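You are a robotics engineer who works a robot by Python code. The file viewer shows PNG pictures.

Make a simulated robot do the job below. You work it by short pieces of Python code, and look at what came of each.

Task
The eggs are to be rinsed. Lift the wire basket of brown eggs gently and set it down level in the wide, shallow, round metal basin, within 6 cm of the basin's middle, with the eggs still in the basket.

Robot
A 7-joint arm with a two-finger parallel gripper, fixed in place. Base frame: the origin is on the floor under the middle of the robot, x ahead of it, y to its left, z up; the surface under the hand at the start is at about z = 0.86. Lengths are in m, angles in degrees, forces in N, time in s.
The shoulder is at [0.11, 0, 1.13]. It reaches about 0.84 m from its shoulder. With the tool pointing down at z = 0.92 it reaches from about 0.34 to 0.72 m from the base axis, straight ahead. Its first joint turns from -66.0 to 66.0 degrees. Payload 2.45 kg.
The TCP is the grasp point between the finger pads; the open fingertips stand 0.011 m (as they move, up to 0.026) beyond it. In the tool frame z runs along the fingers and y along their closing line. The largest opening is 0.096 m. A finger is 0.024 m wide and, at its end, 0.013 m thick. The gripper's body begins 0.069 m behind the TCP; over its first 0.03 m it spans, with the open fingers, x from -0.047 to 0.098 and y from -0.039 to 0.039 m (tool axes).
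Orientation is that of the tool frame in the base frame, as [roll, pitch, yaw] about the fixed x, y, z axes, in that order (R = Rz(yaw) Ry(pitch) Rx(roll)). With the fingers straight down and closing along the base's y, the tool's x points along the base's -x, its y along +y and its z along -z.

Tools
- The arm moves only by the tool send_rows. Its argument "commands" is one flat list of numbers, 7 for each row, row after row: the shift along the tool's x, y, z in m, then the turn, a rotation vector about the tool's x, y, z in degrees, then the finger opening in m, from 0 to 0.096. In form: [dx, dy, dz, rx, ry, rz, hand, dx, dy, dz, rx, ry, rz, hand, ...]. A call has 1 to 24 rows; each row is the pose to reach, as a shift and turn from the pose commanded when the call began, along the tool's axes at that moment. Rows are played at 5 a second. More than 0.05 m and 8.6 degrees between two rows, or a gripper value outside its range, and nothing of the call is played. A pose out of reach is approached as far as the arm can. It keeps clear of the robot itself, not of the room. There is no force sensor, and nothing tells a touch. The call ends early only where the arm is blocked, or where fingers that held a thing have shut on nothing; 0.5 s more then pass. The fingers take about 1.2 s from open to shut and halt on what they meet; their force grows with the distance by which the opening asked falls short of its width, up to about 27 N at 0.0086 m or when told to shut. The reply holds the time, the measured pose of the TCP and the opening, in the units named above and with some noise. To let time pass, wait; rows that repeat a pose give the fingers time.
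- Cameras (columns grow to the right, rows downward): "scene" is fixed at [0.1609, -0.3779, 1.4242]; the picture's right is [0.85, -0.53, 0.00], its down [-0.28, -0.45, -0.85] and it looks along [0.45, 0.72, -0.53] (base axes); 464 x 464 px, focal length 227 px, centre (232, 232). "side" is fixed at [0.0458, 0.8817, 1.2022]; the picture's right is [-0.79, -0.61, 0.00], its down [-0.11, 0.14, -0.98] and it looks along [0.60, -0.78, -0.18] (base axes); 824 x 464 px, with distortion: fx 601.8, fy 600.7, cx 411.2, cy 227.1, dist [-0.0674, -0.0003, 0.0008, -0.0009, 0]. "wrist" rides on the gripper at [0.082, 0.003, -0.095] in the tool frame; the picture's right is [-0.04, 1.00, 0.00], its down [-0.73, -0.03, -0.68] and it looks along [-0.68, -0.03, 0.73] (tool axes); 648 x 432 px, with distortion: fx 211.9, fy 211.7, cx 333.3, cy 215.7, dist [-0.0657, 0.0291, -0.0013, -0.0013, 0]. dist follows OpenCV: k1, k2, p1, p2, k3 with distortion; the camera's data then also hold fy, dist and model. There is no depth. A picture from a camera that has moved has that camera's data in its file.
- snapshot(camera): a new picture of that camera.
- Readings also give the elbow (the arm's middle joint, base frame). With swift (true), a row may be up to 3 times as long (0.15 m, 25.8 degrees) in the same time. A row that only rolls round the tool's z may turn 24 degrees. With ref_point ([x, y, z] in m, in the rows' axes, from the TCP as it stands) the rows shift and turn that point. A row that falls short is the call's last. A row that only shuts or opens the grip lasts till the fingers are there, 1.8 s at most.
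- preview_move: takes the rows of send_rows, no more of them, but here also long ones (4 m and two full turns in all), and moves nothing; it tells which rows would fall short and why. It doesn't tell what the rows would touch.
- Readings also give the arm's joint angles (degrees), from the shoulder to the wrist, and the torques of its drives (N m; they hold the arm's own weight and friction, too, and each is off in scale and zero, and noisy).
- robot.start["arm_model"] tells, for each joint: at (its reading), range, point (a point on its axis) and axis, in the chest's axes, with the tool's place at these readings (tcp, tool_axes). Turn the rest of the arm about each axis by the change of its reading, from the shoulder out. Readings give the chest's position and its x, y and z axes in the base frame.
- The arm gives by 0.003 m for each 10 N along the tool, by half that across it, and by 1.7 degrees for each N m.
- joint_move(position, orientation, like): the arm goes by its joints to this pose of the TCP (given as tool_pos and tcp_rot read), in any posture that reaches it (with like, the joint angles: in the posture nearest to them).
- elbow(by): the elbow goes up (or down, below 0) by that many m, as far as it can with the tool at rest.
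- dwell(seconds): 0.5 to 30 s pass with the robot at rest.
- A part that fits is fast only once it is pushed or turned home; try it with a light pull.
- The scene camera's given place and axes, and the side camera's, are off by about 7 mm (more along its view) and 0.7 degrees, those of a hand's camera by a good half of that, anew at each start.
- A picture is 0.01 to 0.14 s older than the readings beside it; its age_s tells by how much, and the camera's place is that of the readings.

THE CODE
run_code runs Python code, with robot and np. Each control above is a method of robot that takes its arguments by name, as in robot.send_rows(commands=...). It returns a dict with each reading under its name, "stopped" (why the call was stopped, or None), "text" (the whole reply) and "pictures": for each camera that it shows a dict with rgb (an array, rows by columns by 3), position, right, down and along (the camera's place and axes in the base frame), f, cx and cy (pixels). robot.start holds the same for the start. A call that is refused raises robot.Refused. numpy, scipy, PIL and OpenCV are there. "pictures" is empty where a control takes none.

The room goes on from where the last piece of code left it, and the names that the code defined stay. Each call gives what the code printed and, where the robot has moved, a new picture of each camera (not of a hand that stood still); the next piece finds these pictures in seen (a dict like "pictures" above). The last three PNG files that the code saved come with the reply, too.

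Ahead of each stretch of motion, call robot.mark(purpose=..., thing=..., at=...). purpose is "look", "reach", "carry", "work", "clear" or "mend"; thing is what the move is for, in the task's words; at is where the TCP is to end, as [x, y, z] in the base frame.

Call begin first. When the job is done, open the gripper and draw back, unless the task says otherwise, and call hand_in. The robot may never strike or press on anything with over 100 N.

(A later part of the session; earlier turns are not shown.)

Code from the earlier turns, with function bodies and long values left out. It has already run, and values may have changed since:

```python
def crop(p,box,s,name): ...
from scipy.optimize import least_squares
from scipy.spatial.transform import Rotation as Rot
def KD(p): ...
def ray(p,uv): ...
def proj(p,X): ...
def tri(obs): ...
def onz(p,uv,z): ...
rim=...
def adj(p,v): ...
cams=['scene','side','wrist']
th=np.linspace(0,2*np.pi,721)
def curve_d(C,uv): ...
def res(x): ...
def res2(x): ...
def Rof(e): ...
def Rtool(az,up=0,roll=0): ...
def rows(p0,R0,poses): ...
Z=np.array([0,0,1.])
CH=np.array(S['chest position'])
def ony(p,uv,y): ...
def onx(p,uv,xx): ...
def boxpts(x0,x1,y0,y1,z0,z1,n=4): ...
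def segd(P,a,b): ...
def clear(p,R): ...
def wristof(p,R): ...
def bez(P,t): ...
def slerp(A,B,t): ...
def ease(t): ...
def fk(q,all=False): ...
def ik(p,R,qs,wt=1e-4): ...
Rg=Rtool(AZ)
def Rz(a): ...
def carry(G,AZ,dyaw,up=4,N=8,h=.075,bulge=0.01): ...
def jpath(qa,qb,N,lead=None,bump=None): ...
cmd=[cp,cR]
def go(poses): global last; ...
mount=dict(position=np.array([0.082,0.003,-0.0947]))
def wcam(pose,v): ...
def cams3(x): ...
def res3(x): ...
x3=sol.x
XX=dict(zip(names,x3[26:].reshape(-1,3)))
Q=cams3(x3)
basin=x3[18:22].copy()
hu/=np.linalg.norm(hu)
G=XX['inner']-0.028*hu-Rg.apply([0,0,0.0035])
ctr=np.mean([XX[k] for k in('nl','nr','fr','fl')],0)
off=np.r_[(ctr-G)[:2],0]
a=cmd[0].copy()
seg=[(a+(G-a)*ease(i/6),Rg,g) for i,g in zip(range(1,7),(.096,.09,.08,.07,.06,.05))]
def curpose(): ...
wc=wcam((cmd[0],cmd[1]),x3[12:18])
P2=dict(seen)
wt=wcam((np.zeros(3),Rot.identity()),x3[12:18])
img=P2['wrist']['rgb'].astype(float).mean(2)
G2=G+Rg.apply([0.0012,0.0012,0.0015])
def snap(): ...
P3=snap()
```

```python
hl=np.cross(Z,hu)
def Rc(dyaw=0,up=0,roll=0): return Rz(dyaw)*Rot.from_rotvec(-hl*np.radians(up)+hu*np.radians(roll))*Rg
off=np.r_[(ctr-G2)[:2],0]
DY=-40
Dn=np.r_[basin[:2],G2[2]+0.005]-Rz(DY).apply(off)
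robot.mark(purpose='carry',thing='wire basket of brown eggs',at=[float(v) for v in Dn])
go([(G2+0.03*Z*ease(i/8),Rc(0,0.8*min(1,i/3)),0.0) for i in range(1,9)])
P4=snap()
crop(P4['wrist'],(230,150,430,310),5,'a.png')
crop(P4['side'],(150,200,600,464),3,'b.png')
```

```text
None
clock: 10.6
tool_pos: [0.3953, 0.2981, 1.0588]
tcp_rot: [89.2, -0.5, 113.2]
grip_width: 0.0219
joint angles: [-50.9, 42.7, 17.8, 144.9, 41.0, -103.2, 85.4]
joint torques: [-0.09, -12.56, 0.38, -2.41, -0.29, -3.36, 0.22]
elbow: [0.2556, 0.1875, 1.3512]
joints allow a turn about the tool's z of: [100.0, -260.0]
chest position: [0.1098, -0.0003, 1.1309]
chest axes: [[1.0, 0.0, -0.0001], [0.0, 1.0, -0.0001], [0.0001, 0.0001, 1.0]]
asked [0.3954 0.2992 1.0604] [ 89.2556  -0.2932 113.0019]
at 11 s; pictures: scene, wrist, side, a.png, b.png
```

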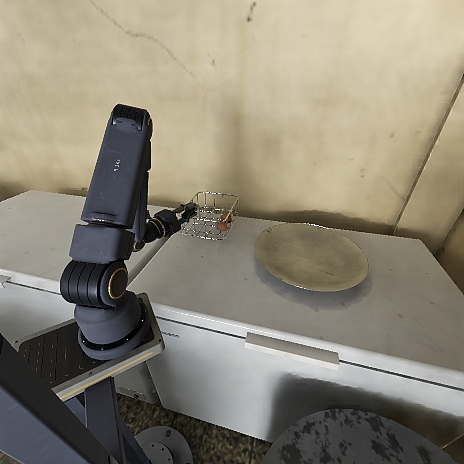

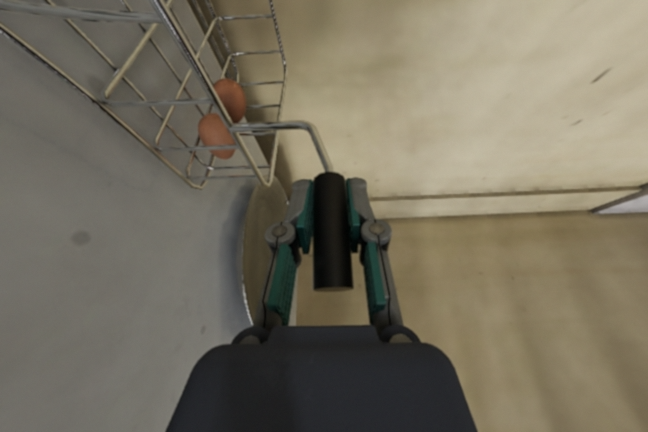

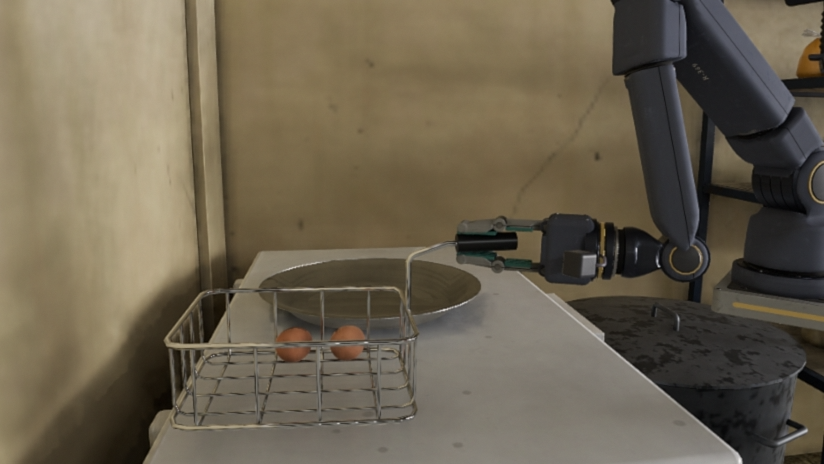

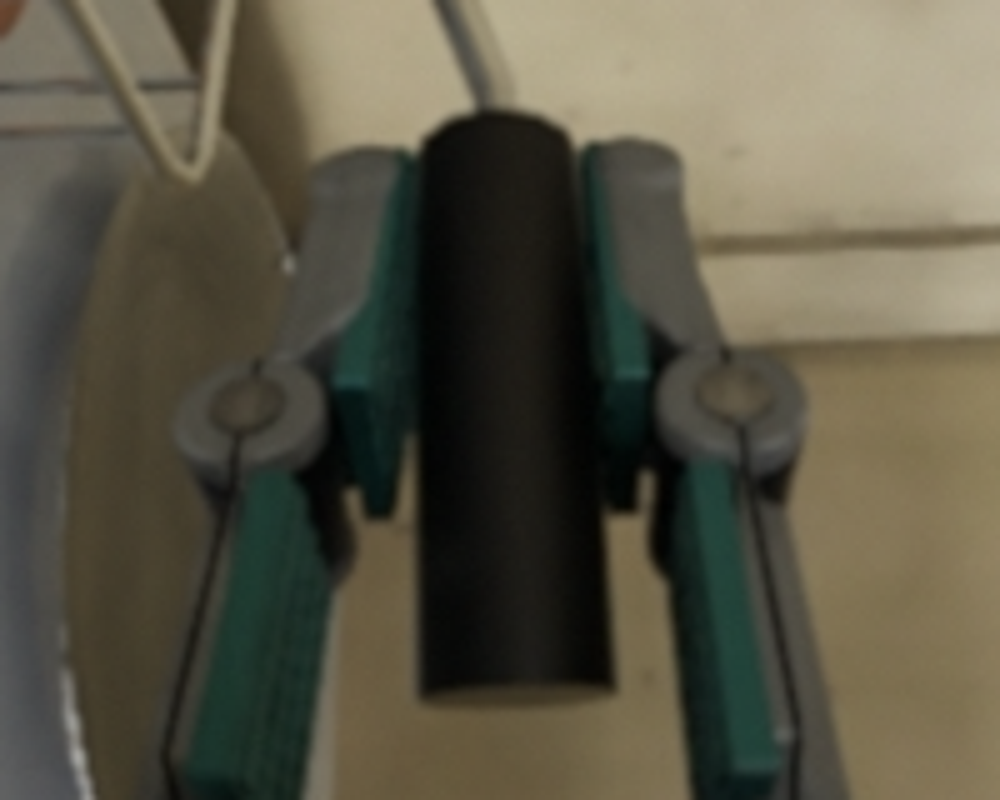

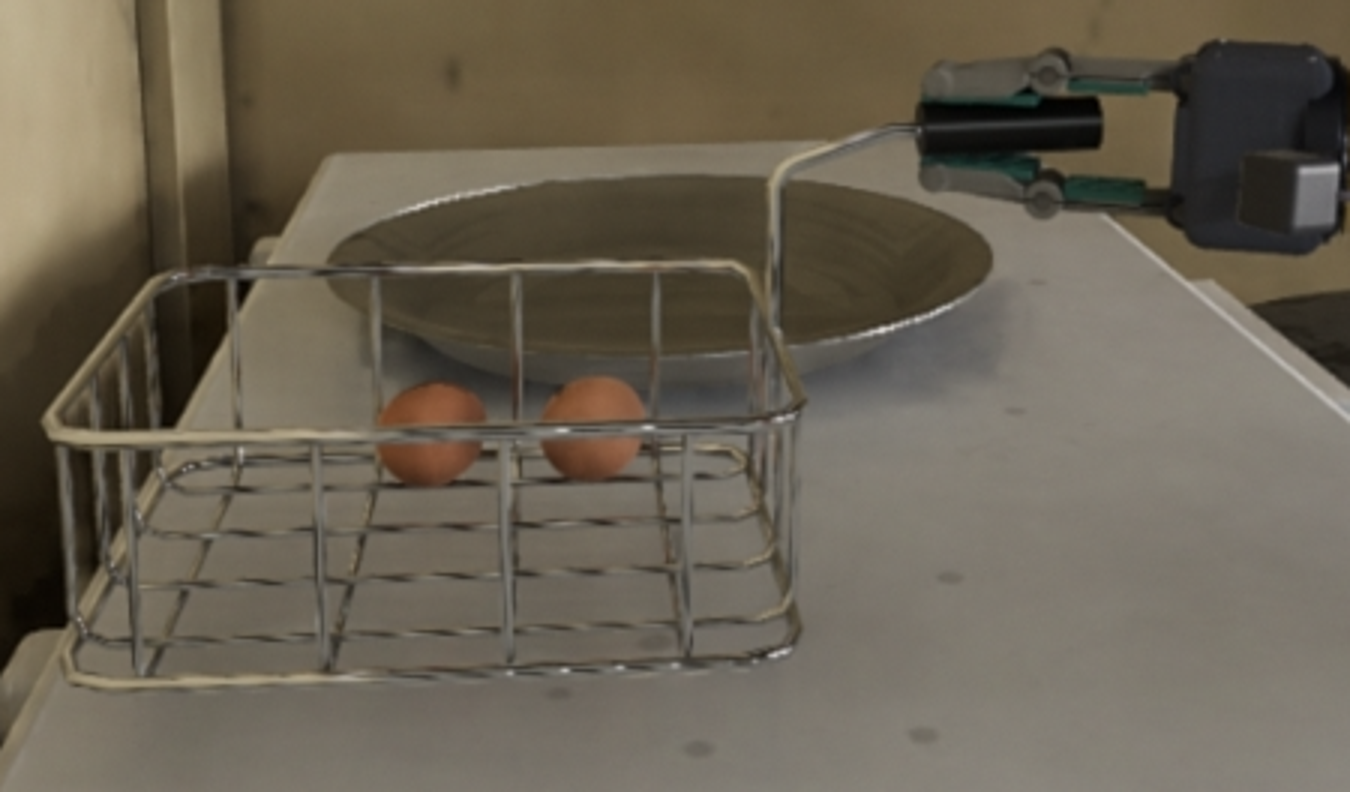

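```python
fa={'fl':((62,530),(46,422)),'nl':((810,492),(803,402)),'nr':((735,332),(730,264)),'fr':((185,353),(172,275))}
for k,(a,b) in fa.items():
    X=XX[k];zs=[]
    for uv in(a,b):
        o,d=ray(Q['side'],(150+uv[0]/3,200+uv[1]/3));zs.append((o+d*((X-o)@hl)/(d@hl)))
    print(k,zs[1]-zs[0])
tq_loaded=last['joint torques']
a=(G2-CH)[:2];b=(Dn-CH)[:2]
r0,r1=np.linalg.norm(a),np.linalg.norm(b);t0,t1=np.arctan2(a[1],a[0]),np.arctan2(b[1],b[0])
corners=[Rg.inv().apply(np.r_[XX[k][:2],0.861]-G2) for k in('nl','nr','fr','fl')]
cpath=[]
N=24
for i in range(1,N+1):
    s=i/N;t=ease(s)
    r=r0+(r1-r0)*t+0.012*np.sin(np.pi*t);an=t0+(t1-t0)*t
    h=0.03+0.042*ease(min(1,s/0.36))-0.027*ease(max(0,(s-0.78)/0.22))
    p=np.array([CH[0]+r*np.cos(an),CH[1]+r*np.sin(an),G2[2]+h]);R=Rc(DY*t,0.8-1.0*ease(min(1,s/.5)))
    cpath.append((p,R,0.0))
    C=R.apply(corners)+p
    print(i,p,'w %.3f'%np.linalg.norm(wristof(p,R)-CH),'zmin %.3f'%C[:,2].min(),np.round(np.linalg.norm(C[:,:2]-basin[:2],axis=1),3),'wall %.3f'%(C[:,:2]@[.716,.698]).max())
Rf=Rc(DY,-0.2)
r=robot.preview_move(commands=rows(cmd[0],cmd[1],cpath));print(r['text'])
```

```text
fl [0.0015 0.0015 0.037 ]
nl [0.0018 0.0017 0.032 ]
nr [0.0015 0.0014 0.031 ]
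fr [0.0023 0.0023 0.0348]
1 [0.3967 0.2984 1.062 ] w 0.243 zmin 0.894 [0.521 0.331 0.398 0.568] wall 0.824
2 [0.4006 0.2964 1.0661] w 0.243 zmin 0.898 [0.516 0.325 0.392 0.562] wall 0.824
3 [0.4067 0.2929 1.0721] w 0.243 zmin 0.904 [0.508 0.317 0.382 0.552] wall 0.825
4 [0.4148 0.2882 1.0791] w 0.243 zmin 0.910 [0.497 0.306 0.369 0.539] wall 0.829
5 [0.4245 0.282  1.0863] w 0.244 zmin 0.918 [0.483 0.293 0.353 0.523] wall 0.834
6 [0.4357 0.2745 1.093 ] w 0.246 zmin 0.924 [0.467 0.278 0.335 0.504] wall 0.838
7 [0.4478 0.2654 1.0984] w 0.249 zmin 0.929 [0.449 0.26  0.314 0.483] wall 0.842
8 [0.4606 0.2549 1.1017] w 0.252 zmin 0.932 [0.429 0.242 0.292 0.46 ] wall 0.845
9 [0.4736 0.2429 1.1024] w 0.256 zmin 0.933 [0.407 0.222 0.268 0.435] wall 0.847
10 [0.4865 0.2295 1.1024] w 0.259 zmin 0.932 [0.384 0.202 0.244 0.409] wall 0.847
11 [0.4989 0.2148 1.1024] w 0.262 zmin 0.932 [0.361 0.182 0.22  0.382] wall 0.846
12 [0.5105 0.199  1.1024] w 0.265 zmin 0.932 [0.337 0.163 0.196 0.354] wall 0.842
13 [0.5211 0.1825 1.1024] w 0.267 zmin 0.932 [0.313 0.145 0.174 0.327] wall 0.837
14 [0.5304 0.1655 1.1024] w 0.269 zmin 0.932 [0.289 0.132 0.155 0.3  ] wall 0.830
15 [0.5383 0.1484 1.1024] w 0.271 zmin 0.932 [0.266 0.122 0.14  0.274] wall 0.821
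16 [0.545  0.1316 1.1024] w 0.272 zmin 0.932 [0.245 0.117 0.13  0.249] wall 0.812
17 [0.5504 0.1155 1.1024] w 0.273 zmin 0.932 [0.225 0.118 0.125 0.227] wall 0.801
18 [0.5547 0.1005 1.1024] w 0.273 zmin 0.932 [0.207 0.122 0.126 0.207] wall 0.791
19 [0.558  0.0869 1.1022] w 0.274 zmin 0.932 [0.191 0.128 0.131 0.19 ] wall 0.780
20 [0.5604 0.075  1.0984] w 0.274 zmin 0.928 [0.179 0.135 0.138 0.176] wall 0.771
21 [0.5622 0.0653 1.0916] w 0.275 zmin 0.921 [0.169 0.142 0.145 0.166] wall 0.762
22 [0.5633 0.058  1.0841] w 0.277 zmin 0.914 [0.161 0.148 0.151 0.159] wall 0.756
23 [0.564  0.0534 1.0779] w 0.278 zmin 0.907 [0.157 0.152 0.155 0.154] wall 0.752
24 [0.5642 0.0518 1.0754] w 0.278 zmin 0.905 [0.155 0.154 0.157 0.153] wall 0.750
every row is in reach
at 11 s; pictures: scene, wrist, side
```

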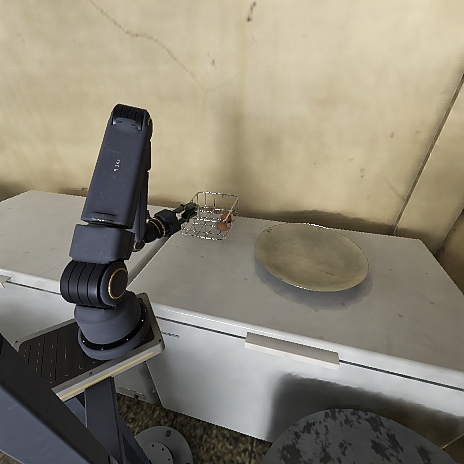

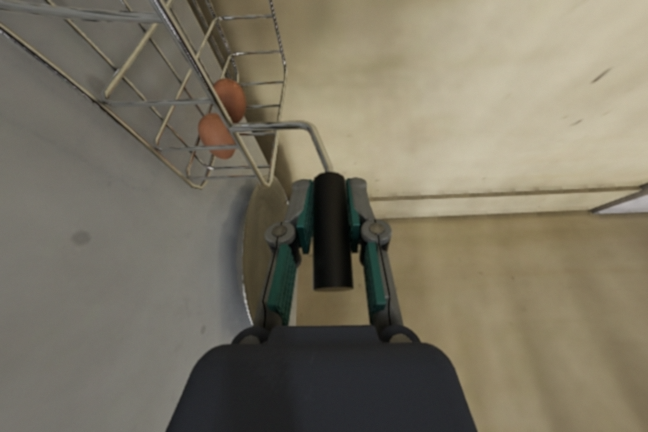

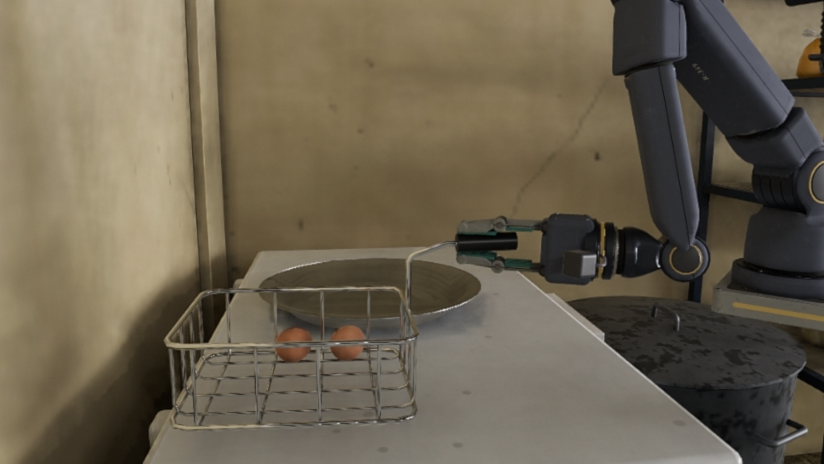

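```python
e=onz(Q['wrist'],(490.5,207),0.86);print(e,e[:2]@[.716,.698])
if e[:2]@[.716,.698]>0.858:
    go(cpath)
    P5=snap()
    crop(P5['scene'],(230,190,390,310),7,'a.png')
    crop(P5['side'],(240,190,560,350),4,'b.png')
    crop(P5['wrist'],(0,0,420,330),3,'c.png')
```

```text
[0.5426 0.6585 0.86  ] 0.8481478079612217
at 11 s; pictures: none, as the robot has not moved
```

```python
nw=np.array([.705,.709])
X,e_=tri([(Q['scene'],(251,12)),(Q['w1'],(598,88))]);print(X,e_,X[:2]@nw)
# pillar edge: vertical line seen in scene, side, w1
def vline(obs):
    A=[];b=[]
    for p,uv in obs:
        o,d=ray(p,uv);n=np.array([-d[1],d[0]]);n/=np.linalg.norm(n);A.append(n);b.append(n@o[:2])
    return np.linalg.lstsq(np.array(A),np.array(b),rcond=None)[:2]
pv=vline([(Q['scene'],(425,165)),(Q['side'],(189,100)),(Q['w1'],(500,196.5))]);print(pv,pv[0]@nw)
cpath=[]
for i in range(1,N+1):
    s=i/N;t=ease(s)
    r=r0+(r1-r0)*t-0.004*np.sin(np.pi*t);an=t0+(t1-t0)*t
    h=0.03+0.04*ease(min(1,s/0.38))-0.025*ease(max(0,(s-0.78)/0.22))
    p=np.array([CH[0]+r*np.cos(an),CH[1]+r*np.sin(an),G2[2]+h]);R=Rc(DY*t-2*np.sin(np.pi*t),0.8-0.9*ease(min(1,s/.5)),-0.3*ease(min(1,s/.5)))
    cpath.append((p,R,0.0))
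    C=R.apply(corners)+p
    print(i,p,'w %.3f'%np.linalg.norm(wristof(p,R)-CH),'zmin %.3f'%C[:,2].min(),np.round(np.linalg.norm(C[:,:2]-basin[:2],axis=1),3),'wall %.3f'%(C[:,:2]@nw).max())
```

```text
[0.7488 0.451  1.6106] [array([5. , 5.8]), array([21.2, -8.3])] 0.8476966243671055
(array([1.3796, 0.0365]), array([0.])) 0.9985169455168699
1 [0.3966 0.2983 1.0617] w 0.243 zmin 0.894 [0.521 0.33  0.398 0.568] wall 0.821
2 [0.3999 0.2957 1.0653] w 0.242 zmin 0.897 [0.516 0.325 0.391 0.561] wall 0.821
3 [0.4052 0.2914 1.0705] w 0.242 zmin 0.902 [0.507 0.317 0.379 0.55 ] wall 0.824
4 [0.4121 0.2856 1.0767] w 0.242 zmin 0.908 [0.496 0.306 0.364 0.535] wall 0.826
5 [0.4204 0.2784 1.0833] w 0.242 zmin 0.914 [0.482 0.293 0.346 0.517] wall 0.828
6 [0.4299 0.2696 1.0896] w 0.243 zmin 0.920 [0.466 0.277 0.325 0.496] wall 0.830
7 [0.4403 0.2595 1.0949] w 0.244 zmin 0.926 [0.447 0.26  0.301 0.473] wall 0.832
8 [0.4512 0.2481 1.0987] w 0.246 zmin 0.929 [0.427 0.243 0.276 0.448] wall 0.832
9 [0.4625 0.2354 1.1004] w 0.248 zmin 0.931 [0.406 0.224 0.25  0.421] wall 0.832
10 [0.4739 0.2218 1.1004] w 0.251 zmin 0.930 [0.383 0.206 0.223 0.393] wall 0.830
11 [0.4852 0.2072 1.1004] w 0.253 zmin 0.930 [0.36  0.188 0.197 0.365] wall 0.827
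12 [0.4962 0.1919 1.1004] w 0.256 zmin 0.930 [0.336 0.171 0.173 0.337] wall 0.822
13 [0.5067 0.1761 1.1004] w 0.258 zmin 0.930 [0.313 0.156 0.151 0.31 ] wall 0.816
14 [0.5166 0.1601 1.1004] w 0.261 zmin 0.930 [0.29  0.144 0.134 0.284] wall 0.809
15 [0.5257 0.144  1.1004] w 0.263 zmin 0.930 [0.267 0.135 0.121 0.259] wall 0.802
16 [0.5339 0.1283 1.1004] w 0.265 zmin 0.930 [0.246 0.13  0.115 0.237] wall 0.793
17 [0.5411 0.1131 1.1004] w 0.267 zmin 0.930 [0.226 0.129 0.114 0.216] wall 0.784
18 [0.5474 0.0988 1.1004] w 0.269 zmin 0.930 [0.208 0.131 0.119 0.198] wall 0.775
19 [0.5526 0.0858 1.1002] w 0.271 zmin 0.930 [0.193 0.135 0.127 0.184] wall 0.767
20 [0.5568 0.0744 1.0967] w 0.272 zmin 0.926 [0.179 0.14  0.136 0.172] wall 0.759
21 [0.56   0.065  1.0904] w 0.274 zmin 0.920 [0.169 0.145 0.144 0.163] wall 0.752
22 [0.5623 0.0579 1.0834] w 0.276 zmin 0.913 [0.161 0.15  0.151 0.157] wall 0.747
23 [0.5637 0.0534 1.0778] w 0.278 zmin 0.907 [0.156 0.153 0.156 0.154] wall 0.744
24 [0.5642 0.0518 1.0754] w 0.279 zmin 0.905 [0.155 0.154 0.157 0.153] wall 0.742
at 11 s; pictures: none, as the robot has not moved
```

```python
r=robot.preview_move(commands=rows(cmd[0],cmd[1],cpath));print(r['text'])
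if 'every row' in r['text']:
    go(cpath)
    P5=snap()
    crop(P5['scene'],(230,190,390,310),7,'a.png')
    crop(P5['side'],(240,190,560,350),4,'b.png')
    crop(P5['wrist'],(0,0,420,330),3,'c.png')
```

```text
every row is in reach
None
clock: 15.7
tool_pos: [0.5656, 0.0524, 1.0752]
tcp_rot: [90.2, 0.4, 73.4]
grip_width: 0.0222
joint angles: [-23.1, 37.5, 1.7, 137.3, 41.2, -86.6, 85.4]
joint torques: [-0.42, -12.97, -0.75, -3.98, -0.12, -3.24, 0.2]
elbow: [0.3115, 0.0866, 1.3695]
joints allow a turn about the tool's z of: [140.0, -280.0]
chest position: [0.1098, -0.0004, 1.1309]
chest axes: [[1.0, 0.0, -0.0001], [0.0, 1.0, 0.0], [0.0001, 0.0, 1.0]]
asked [0.5642 0.0518 1.0754] [89.9831  0.3158 73.    ]
at 16 s; pictures: scene, wrist, side, a.png, b.png, c.png
```

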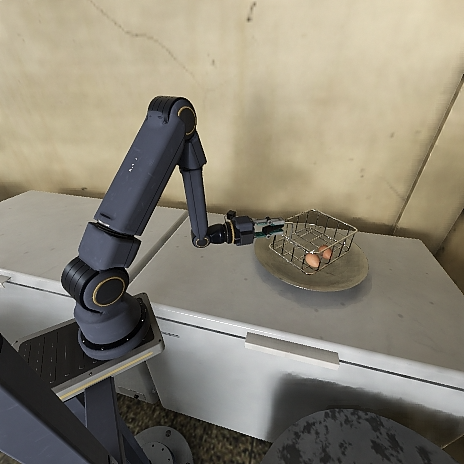

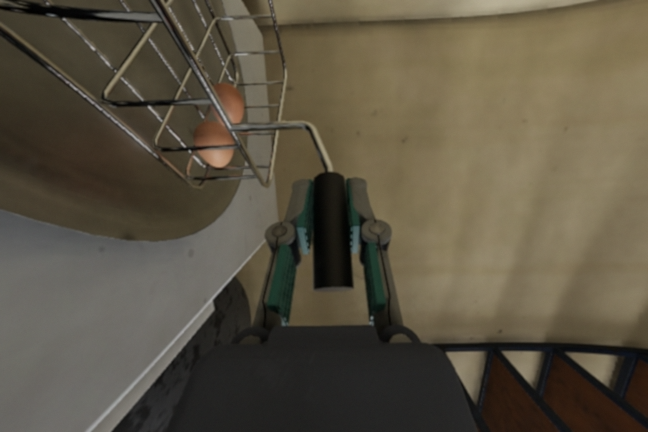

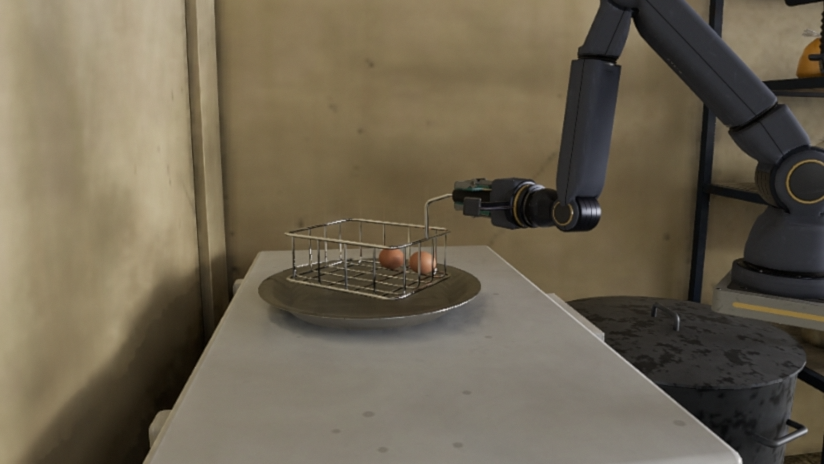

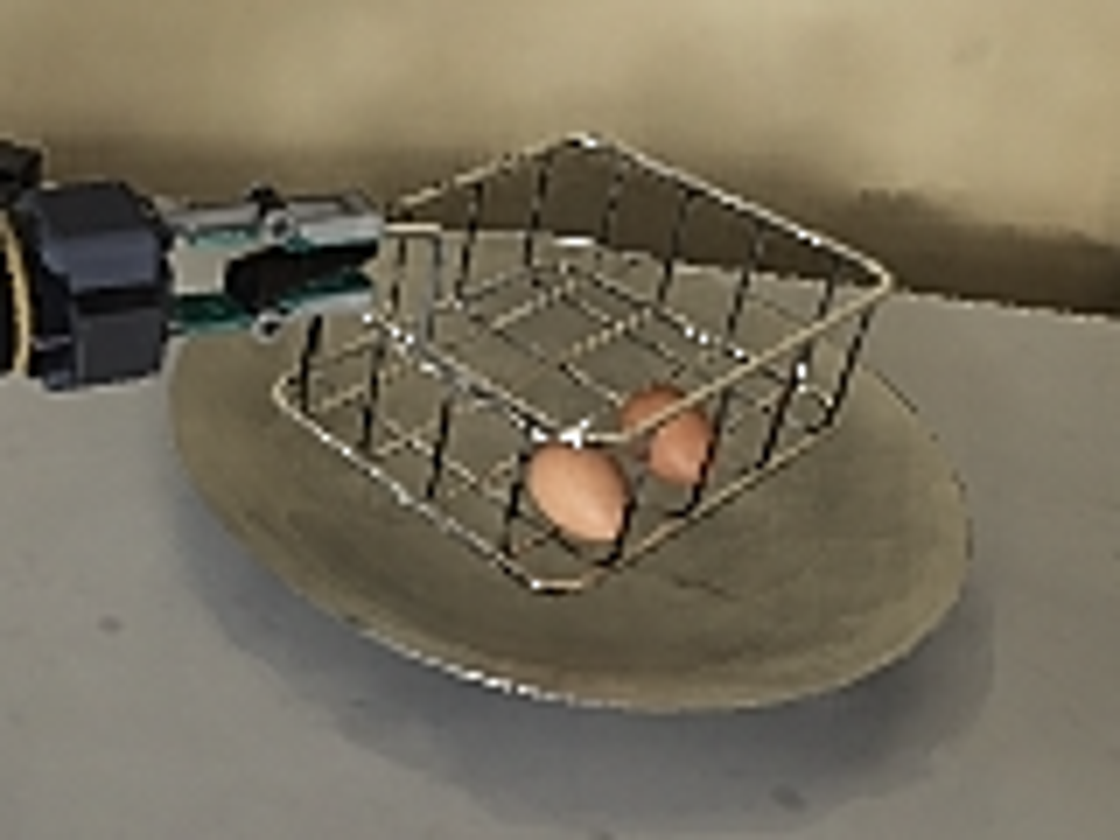

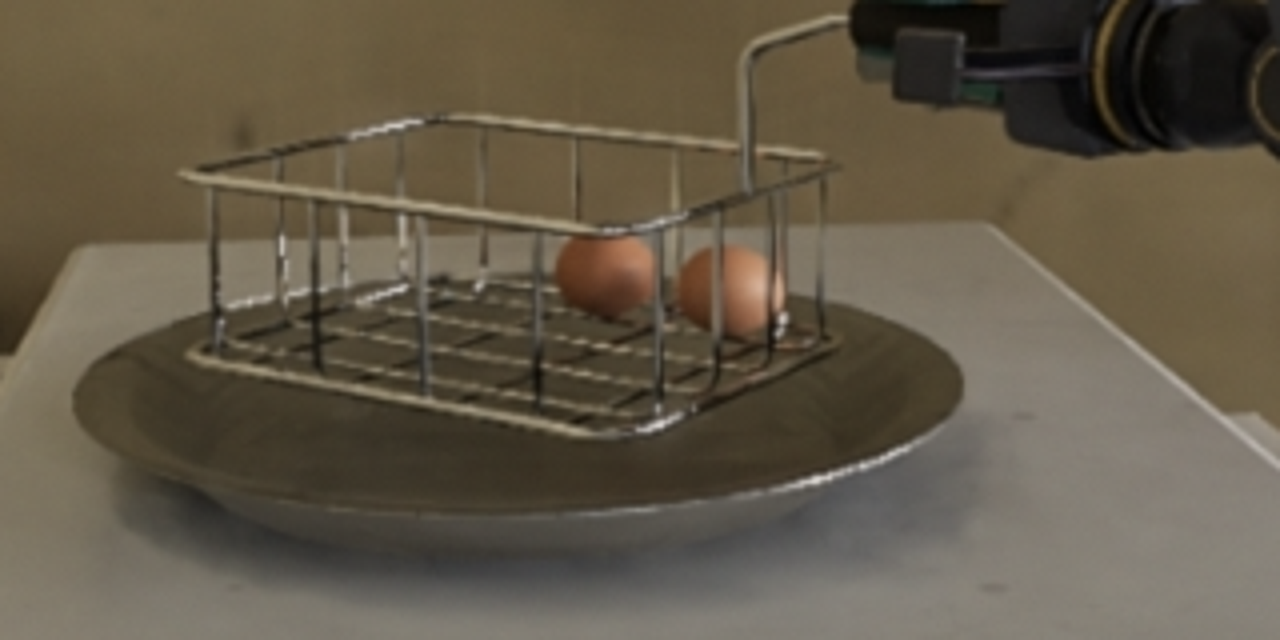

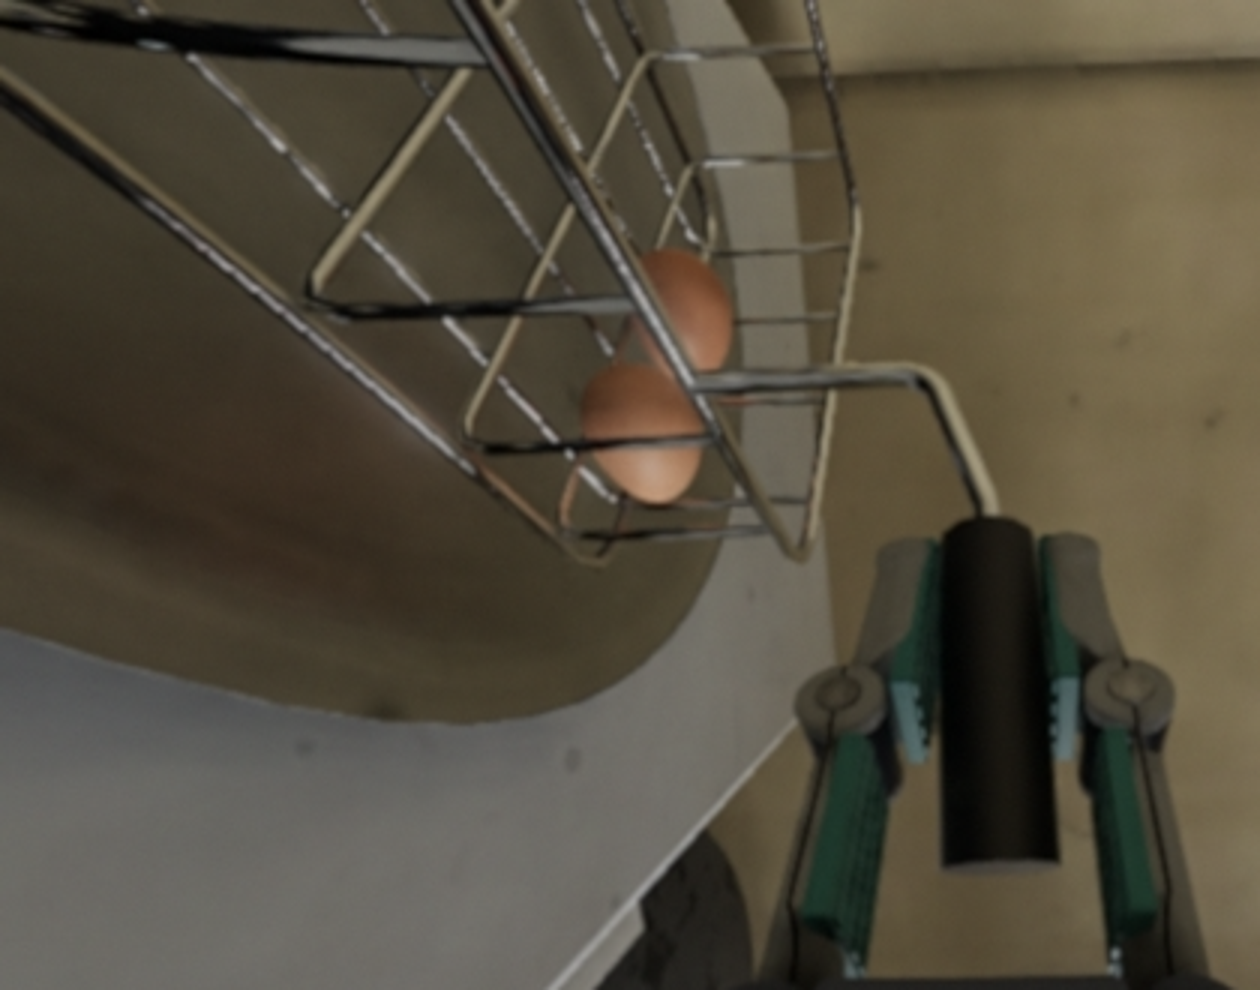

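```python
tq_air=last['joint torques']
pose5=(np.array([0.5652,0.0522,1.0748]),Rof(last['tcp_rot']))
Q5=dict(scene=Q['scene'],side=Q['side'],wrist=wcam(pose5,x3[12:18]))
cv=lambda o,s,L:[(o[0]+a/s,o[1]+b/s) for a,b in L]
top5=dict(scene=cv((230,190),7,[(420,198),(480,172),(540,147),(640,160),(720,198),(820,243),(890,282),(830,327),(740,375),(680,405),(585,438),(500,408),(405,340)]),
 side=cv((240,190),4,[(183,176),(260,187),(400,205),(540,225),(605,232),(680,218),(780,186),(836,166),(780,153),(620,136),(490,122),(400,125),(280,153)]),
 wrist=cv((0,0),3,[(468,10),(560,160),(640,295),(720,435),(770,520),(800,556),(822,470),(838,350),(855,230),(835,120),(815,20)]))
bot5=dict(scene=cv((230,190),7,[(278,395),(335,445),(405,497),(480,548),(555,585),(650,540),(740,482),(810,440)]),
 side=cv((240,190),4,[(192,356),(280,375),(400,399),(540,427),(605,436),(680,415),(780,368),(838,342)]),
 wrist=cv((0,0),3,[(10,90),(150,203),(300,322),(440,440),(540,522),(595,563)]))
rim5=cv((0,0),3,[(10,628),(120,664),(250,703),(370,720),(470,725),(570,708),(650,660),(705,585),(730,500),(742,420),(706,140),(670,30)])
def rrect(a,b,r):
    out=[]
    for k,(sx,sy) in enumerate([(1,1),(-1,1),(-1,-1),(1,-1)]):
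        for t in np.linspace(0,np.pi/2,5)+k*np.pi/2: out.append([sx*(a-r)+r*np.cos(t),sy*(b-r)+r*np.sin(t)])
    out=np.array(out+out[:1]);s=np.linspace(0,len(out)-1,(len(out)-1)*12+1)
    return np.stack([np.interp(s,range(len(out)),out[:,0]),np.interp(s,range(len(out)),out[:,1])],1)
def bmodel(v):
    R=Rof([v[3],v[4],v[5]]);t=rrect(v[6],v[7],v[8]);b=rrect(v[6]-v[9],v[7]-v[9],v[8])
    return R.apply(np.c_[t,np.full(len(t),v[10])])+v[:3],R.apply(np.c_[b,np.zeros(len(b))])+v[:3]
def vis(p,C):
    d=C-p['position'];k=(d@p['along'])/np.linalg.norm(d,axis=1)>0.35
    return proj(p,C[k])
def bres(v,Qq,top,bot):
    t,b=bmodel(v);r=[]
    for C,ob in((t,top),(b,bot)):
        for c in ob:
            Cp=vis(Qq[c],C);r+=[curve_d(Cp,np.array(uv)) for uv in ob[c]]
    return np.array(r)
s=least_squares(bres,[.77,.066,.908,0,0,4.5,.126,.1,.02,.003,.085],args=(Q5,top5,bot5),x_scale='jac');vb=s.x;print(vb,np.std(s.fun))
Pw=np.array([onz(Q5['wrist'],uv,basin[2]) for uv in rim5]);print(np.linalg.norm(Pw[:,:2]-basin[:2],axis=1),basin)
def rres(v):
    C=np.stack([v[0]+v[3]*np.cos(th),v[1]+v[3]*np.sin(th),v[2]+0*th],1);r=[]
    for c in rim: 
        Cp=vis(Q[c],C);r+=[curve_d(Cp,np.array(uv)) for uv in rim[c]]
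    Cp=vis(Q5['wrist'],np.roll(C,-200,0));r+=[curve_d(Cp,np.array(uv)) for uv in rim5]
    return np.array(r)
s=least_squares(rres,basin,x_scale='jac');print(s.x,np.std(s.fun));basin2=s.x
# outer underside of the basin, from the side picture: radius for assumed heights
for uv in cv((240,190),4,[(200,490),(260,525),(360,548),(500,556),(640,552),(760,525),(825,485)]):
    print([round(float(np.linalg.norm(onz(Q['side'],uv,z)[:2]-basin2[:2])),3) for z in(.86,.865,.87,.88,.89)])
```

```text
[0.7717 0.0677 0.91   0.0877 0.3448 5.1081 0.1249 0.0998 0.0222 0.0006
 0.0844] 0.42089540140995185
[0.2049 0.2055 0.2066 0.2054 0.2054 0.2059 0.2054 0.2047 0.2008 0.2037
 0.2029 0.1989] [0.7702 0.0659 0.8976 0.2048]
code3:31: RuntimeWarning: invalid value encountered in divide
  t=np.clip(((uv-a)*d).sum(1)/(d*d).sum(1),0,1);e=uv-(a+t[:,None]*d);n=np.linalg.norm(e,axis=1);i=n.argmin()
Traceback (most recent call last):
  File "code22", line 39, in <module>
    s=least_squares(rres,basin,x_scale='jac');print(s.x,np.std(s.fun));basin2=s.x
ValueError: array must not contain infs or NaNs
at 16 s; pictures: none, as the robot has not moved
```

```python
for uv in cv((240,190),4,[(200,490),(260,525),(360,548),(500,556),(640,552),(760,525),(825,485)]):
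    print([round(float(np.linalg.norm(onz(Q['side'],uv,z)[:2]-basin[:2])),3) for z in(.86,.865,.87,.875,.88,.89)])
im=np.mean([P5['side']['rgb'],seen['side']['rgb']],0)
im=np.clip((im-30)*2.5,0,255).astype(np.uint8)
crop(im,(250,260,495,345),6,'a.png')
```

```text
[0.154, 0.158, 0.163, 0.17, 0.177, 0.196]
[0.152, 0.161, 0.171, 0.181, 0.192, 0.215]
[0.15, 0.162, 0.175, 0.187, 0.2, 0.227]
[0.147, 0.161, 0.175, 0.188, 0.202, 0.23]
[0.153, 0.166, 0.179, 0.192, 0.206, 0.233]
[0.152, 0.162, 0.173, 0.185, 0.196, 0.221]
[0.148, 0.153, 0.16, 0.168, 0.177, 0.196]
at 16 s; pictures: a.png
```

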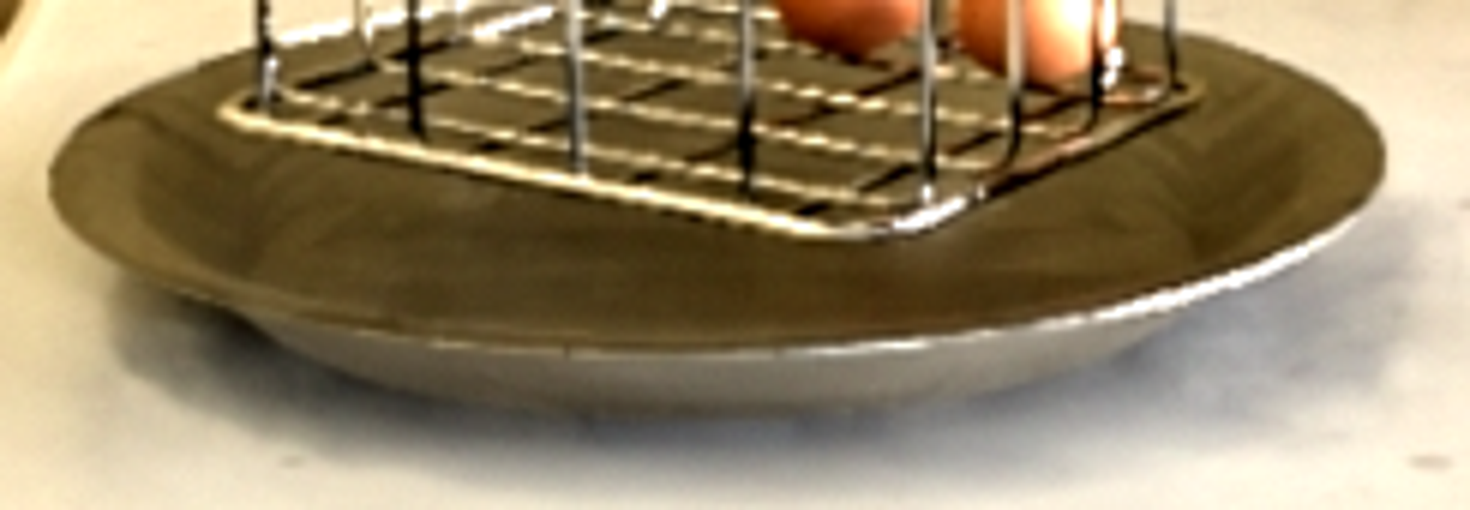

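```python
a=cmd[0].copy();Rf=Rc(DY,0.1,-0.3)
D1=np.array([a[0]-0.002,a[1]-0.0016,G2[2]+0.012])
robot.mark(purpose='carry',thing='wire basket of brown eggs',at=[float(D1[0]),float(D1[1]),float(G2[2]+0.004)])
go([(a+(D1-a)*ease(i/9),Rf,0.0) for i in range(1,10)])
while last['joint torques'][5]<-2.6 and cmd[0][2]>G2[2]+0.001:
    a=cmd[0].copy();go([(a-0.0015*Z,Rf,0.0),(a-0.003*Z,Rf,0.0)])
P6=snap()
crop(P6['scene'],(230,190,390,310),7,'a.png')
crop(P6['side'],(240,190,560,350),4,'b.png')
crop(P6['wrist'],(0,0,420,330),3,'c.png')
```

```text
None
clock: 17.7
tool_pos: [0.5631, 0.0497, 1.0432]
tcp_rot: [89.3, 0.1, 73.7]
grip_width: 0.0222
joint angles: [-23.1, 44.9, 1.4, 136.2, 40.4, -92.3, 89.9]
joint torques: [0.67, -11.95, -1.59, -2.6, 0.21, -2.24, 0.1]
elbow: [0.3357, 0.1012, 1.3394]
joints allow a turn about the tool's z of: [130.0, -280.0]
chest position: [0.1097, -0.0004, 1.1309]
chest axes: [[1.0, 0.0, 0.0], [0.0, 1.0, 0.0], [0.0, 0.0, 1.0]]
asked [0.5622 0.0502 1.0424] [89.797   0.2425 72.9996]
at 18 s; pictures: scene, wrist, side, a.png, b.png, c.png
```

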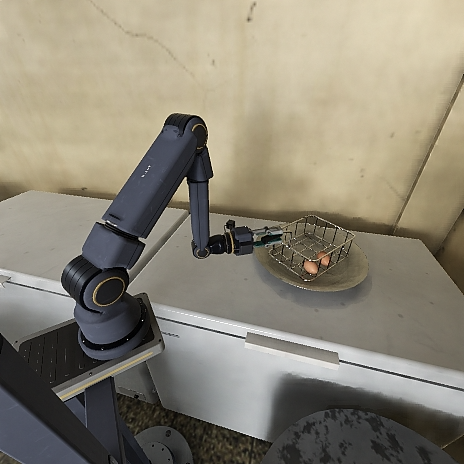

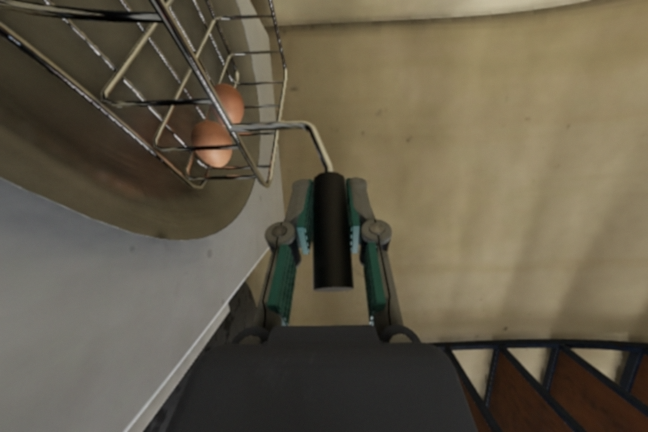

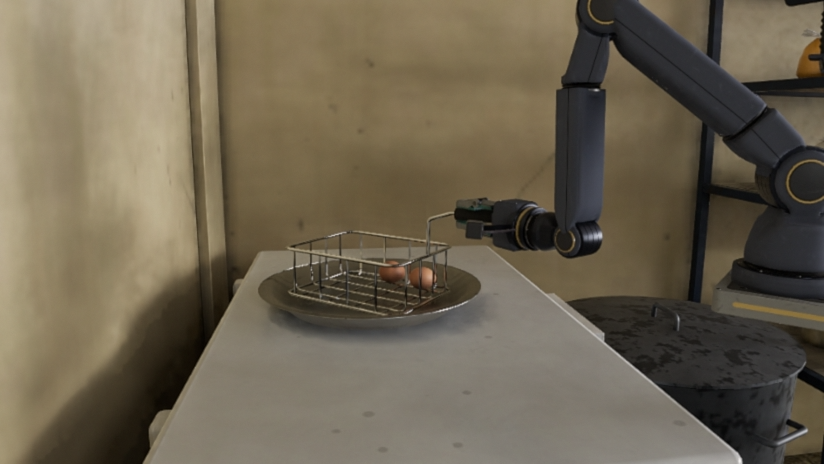

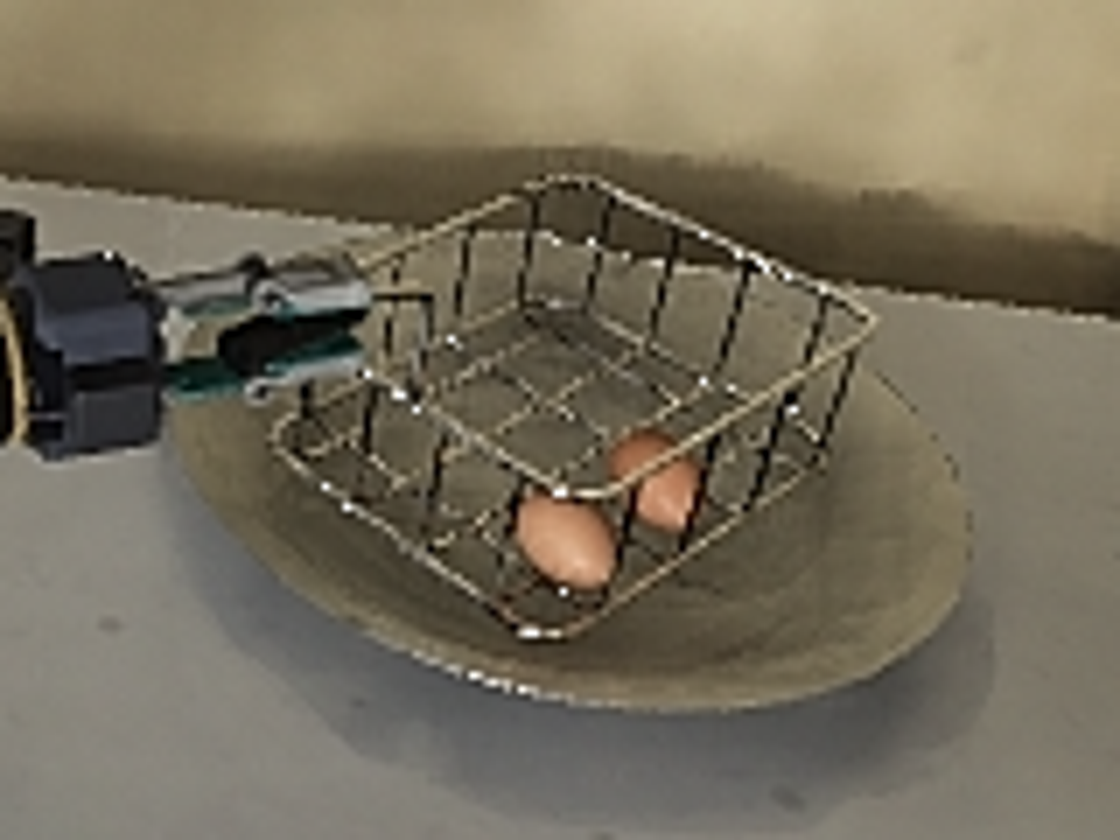

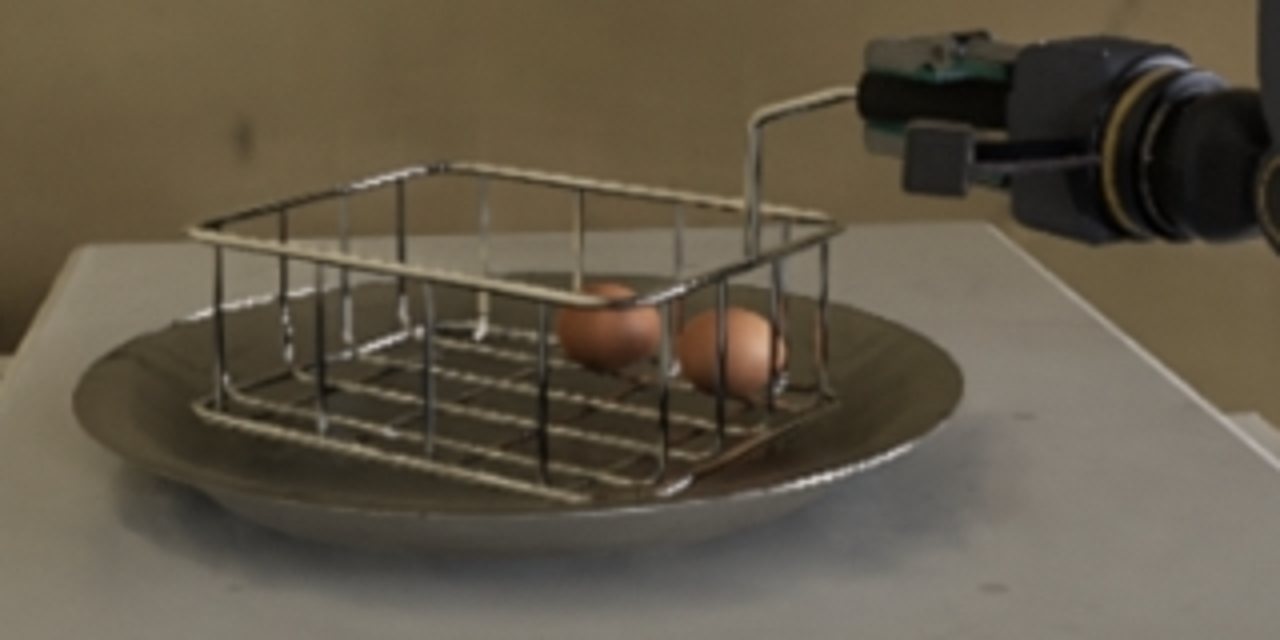

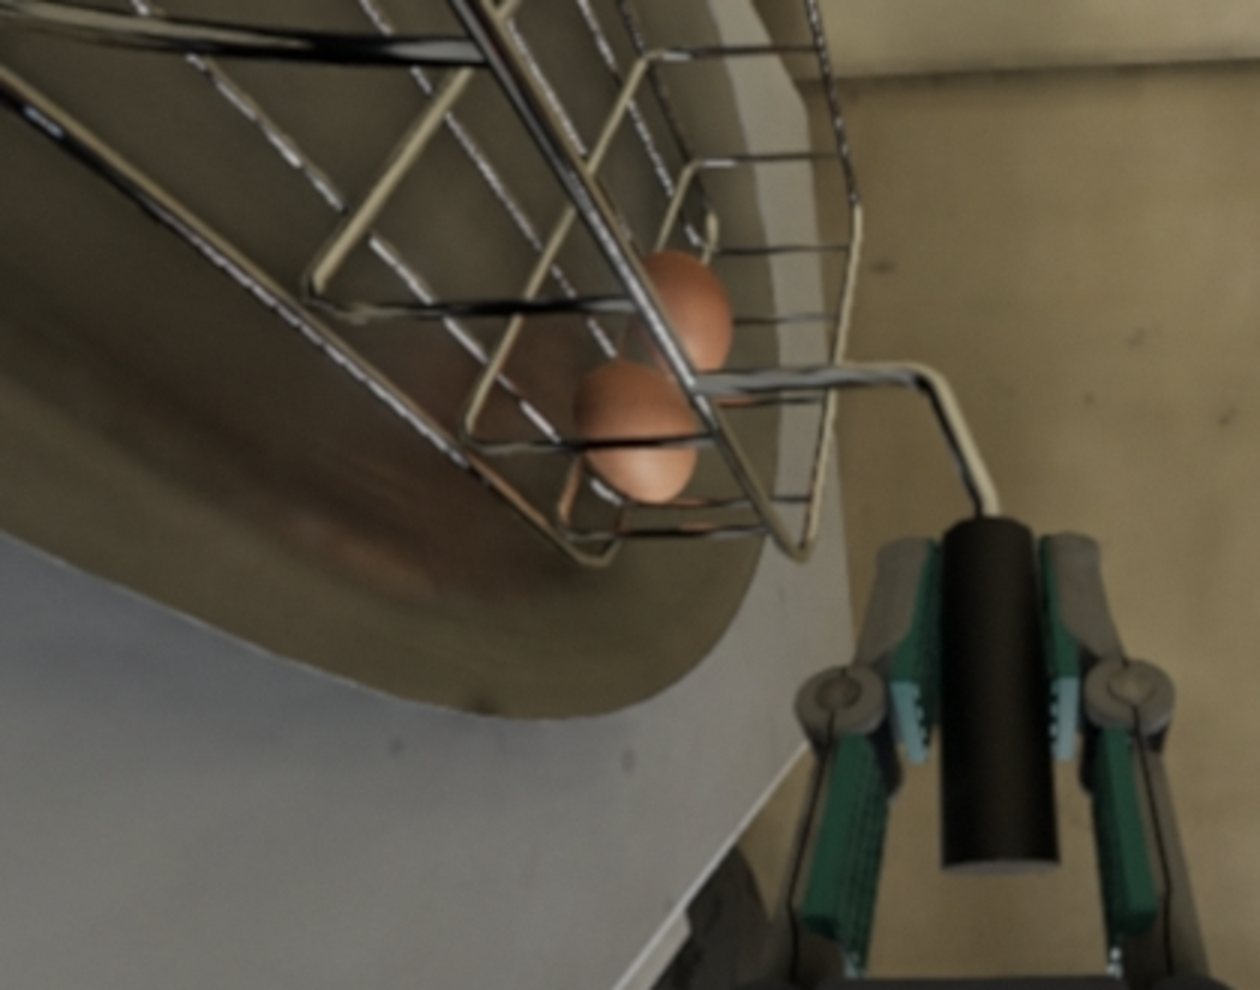

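```python
a=cmd[0].copy();d=np.array([-0.0012,0.0012,-0.003])
go([(a+d*i/3,Rf,0.0) for i in(1,2,3)])
P7=snap()
crop(P7['scene'],(230,190,390,310),7,'a.png')
crop(P7['side'],(240,190,560,350),4,'b.png')
```

```text
None
clock: 18.5
tool_pos: [0.5617, 0.051, 1.0419]
tcp_rot: [88.8, -0.1, 73.5]
grip_width: 0.0219
joint angles: [-23.2, 45.7, 1.5, 135.9, 40.8, -93.1, 90.3]
joint torques: [-0.28, -9.55, -0.51, -1.44, 0.33, -1.66, 0.03]
elbow: [0.3403, 0.0999, 1.3351]
joints allow a turn about the tool's z of: [120.0, -280.0]
chest position: [0.1097, -0.0004, 1.1309]
chest axes: [[1.0, 0.0, 0.0], [0.0, 1.0, 0.0], [0.0, 0.0, 1.0]]
asked [0.561  0.0514 1.0394] [89.797   0.2425 72.9996]
at 19 s; pictures: scene, wrist, side, a.png, b.png
```

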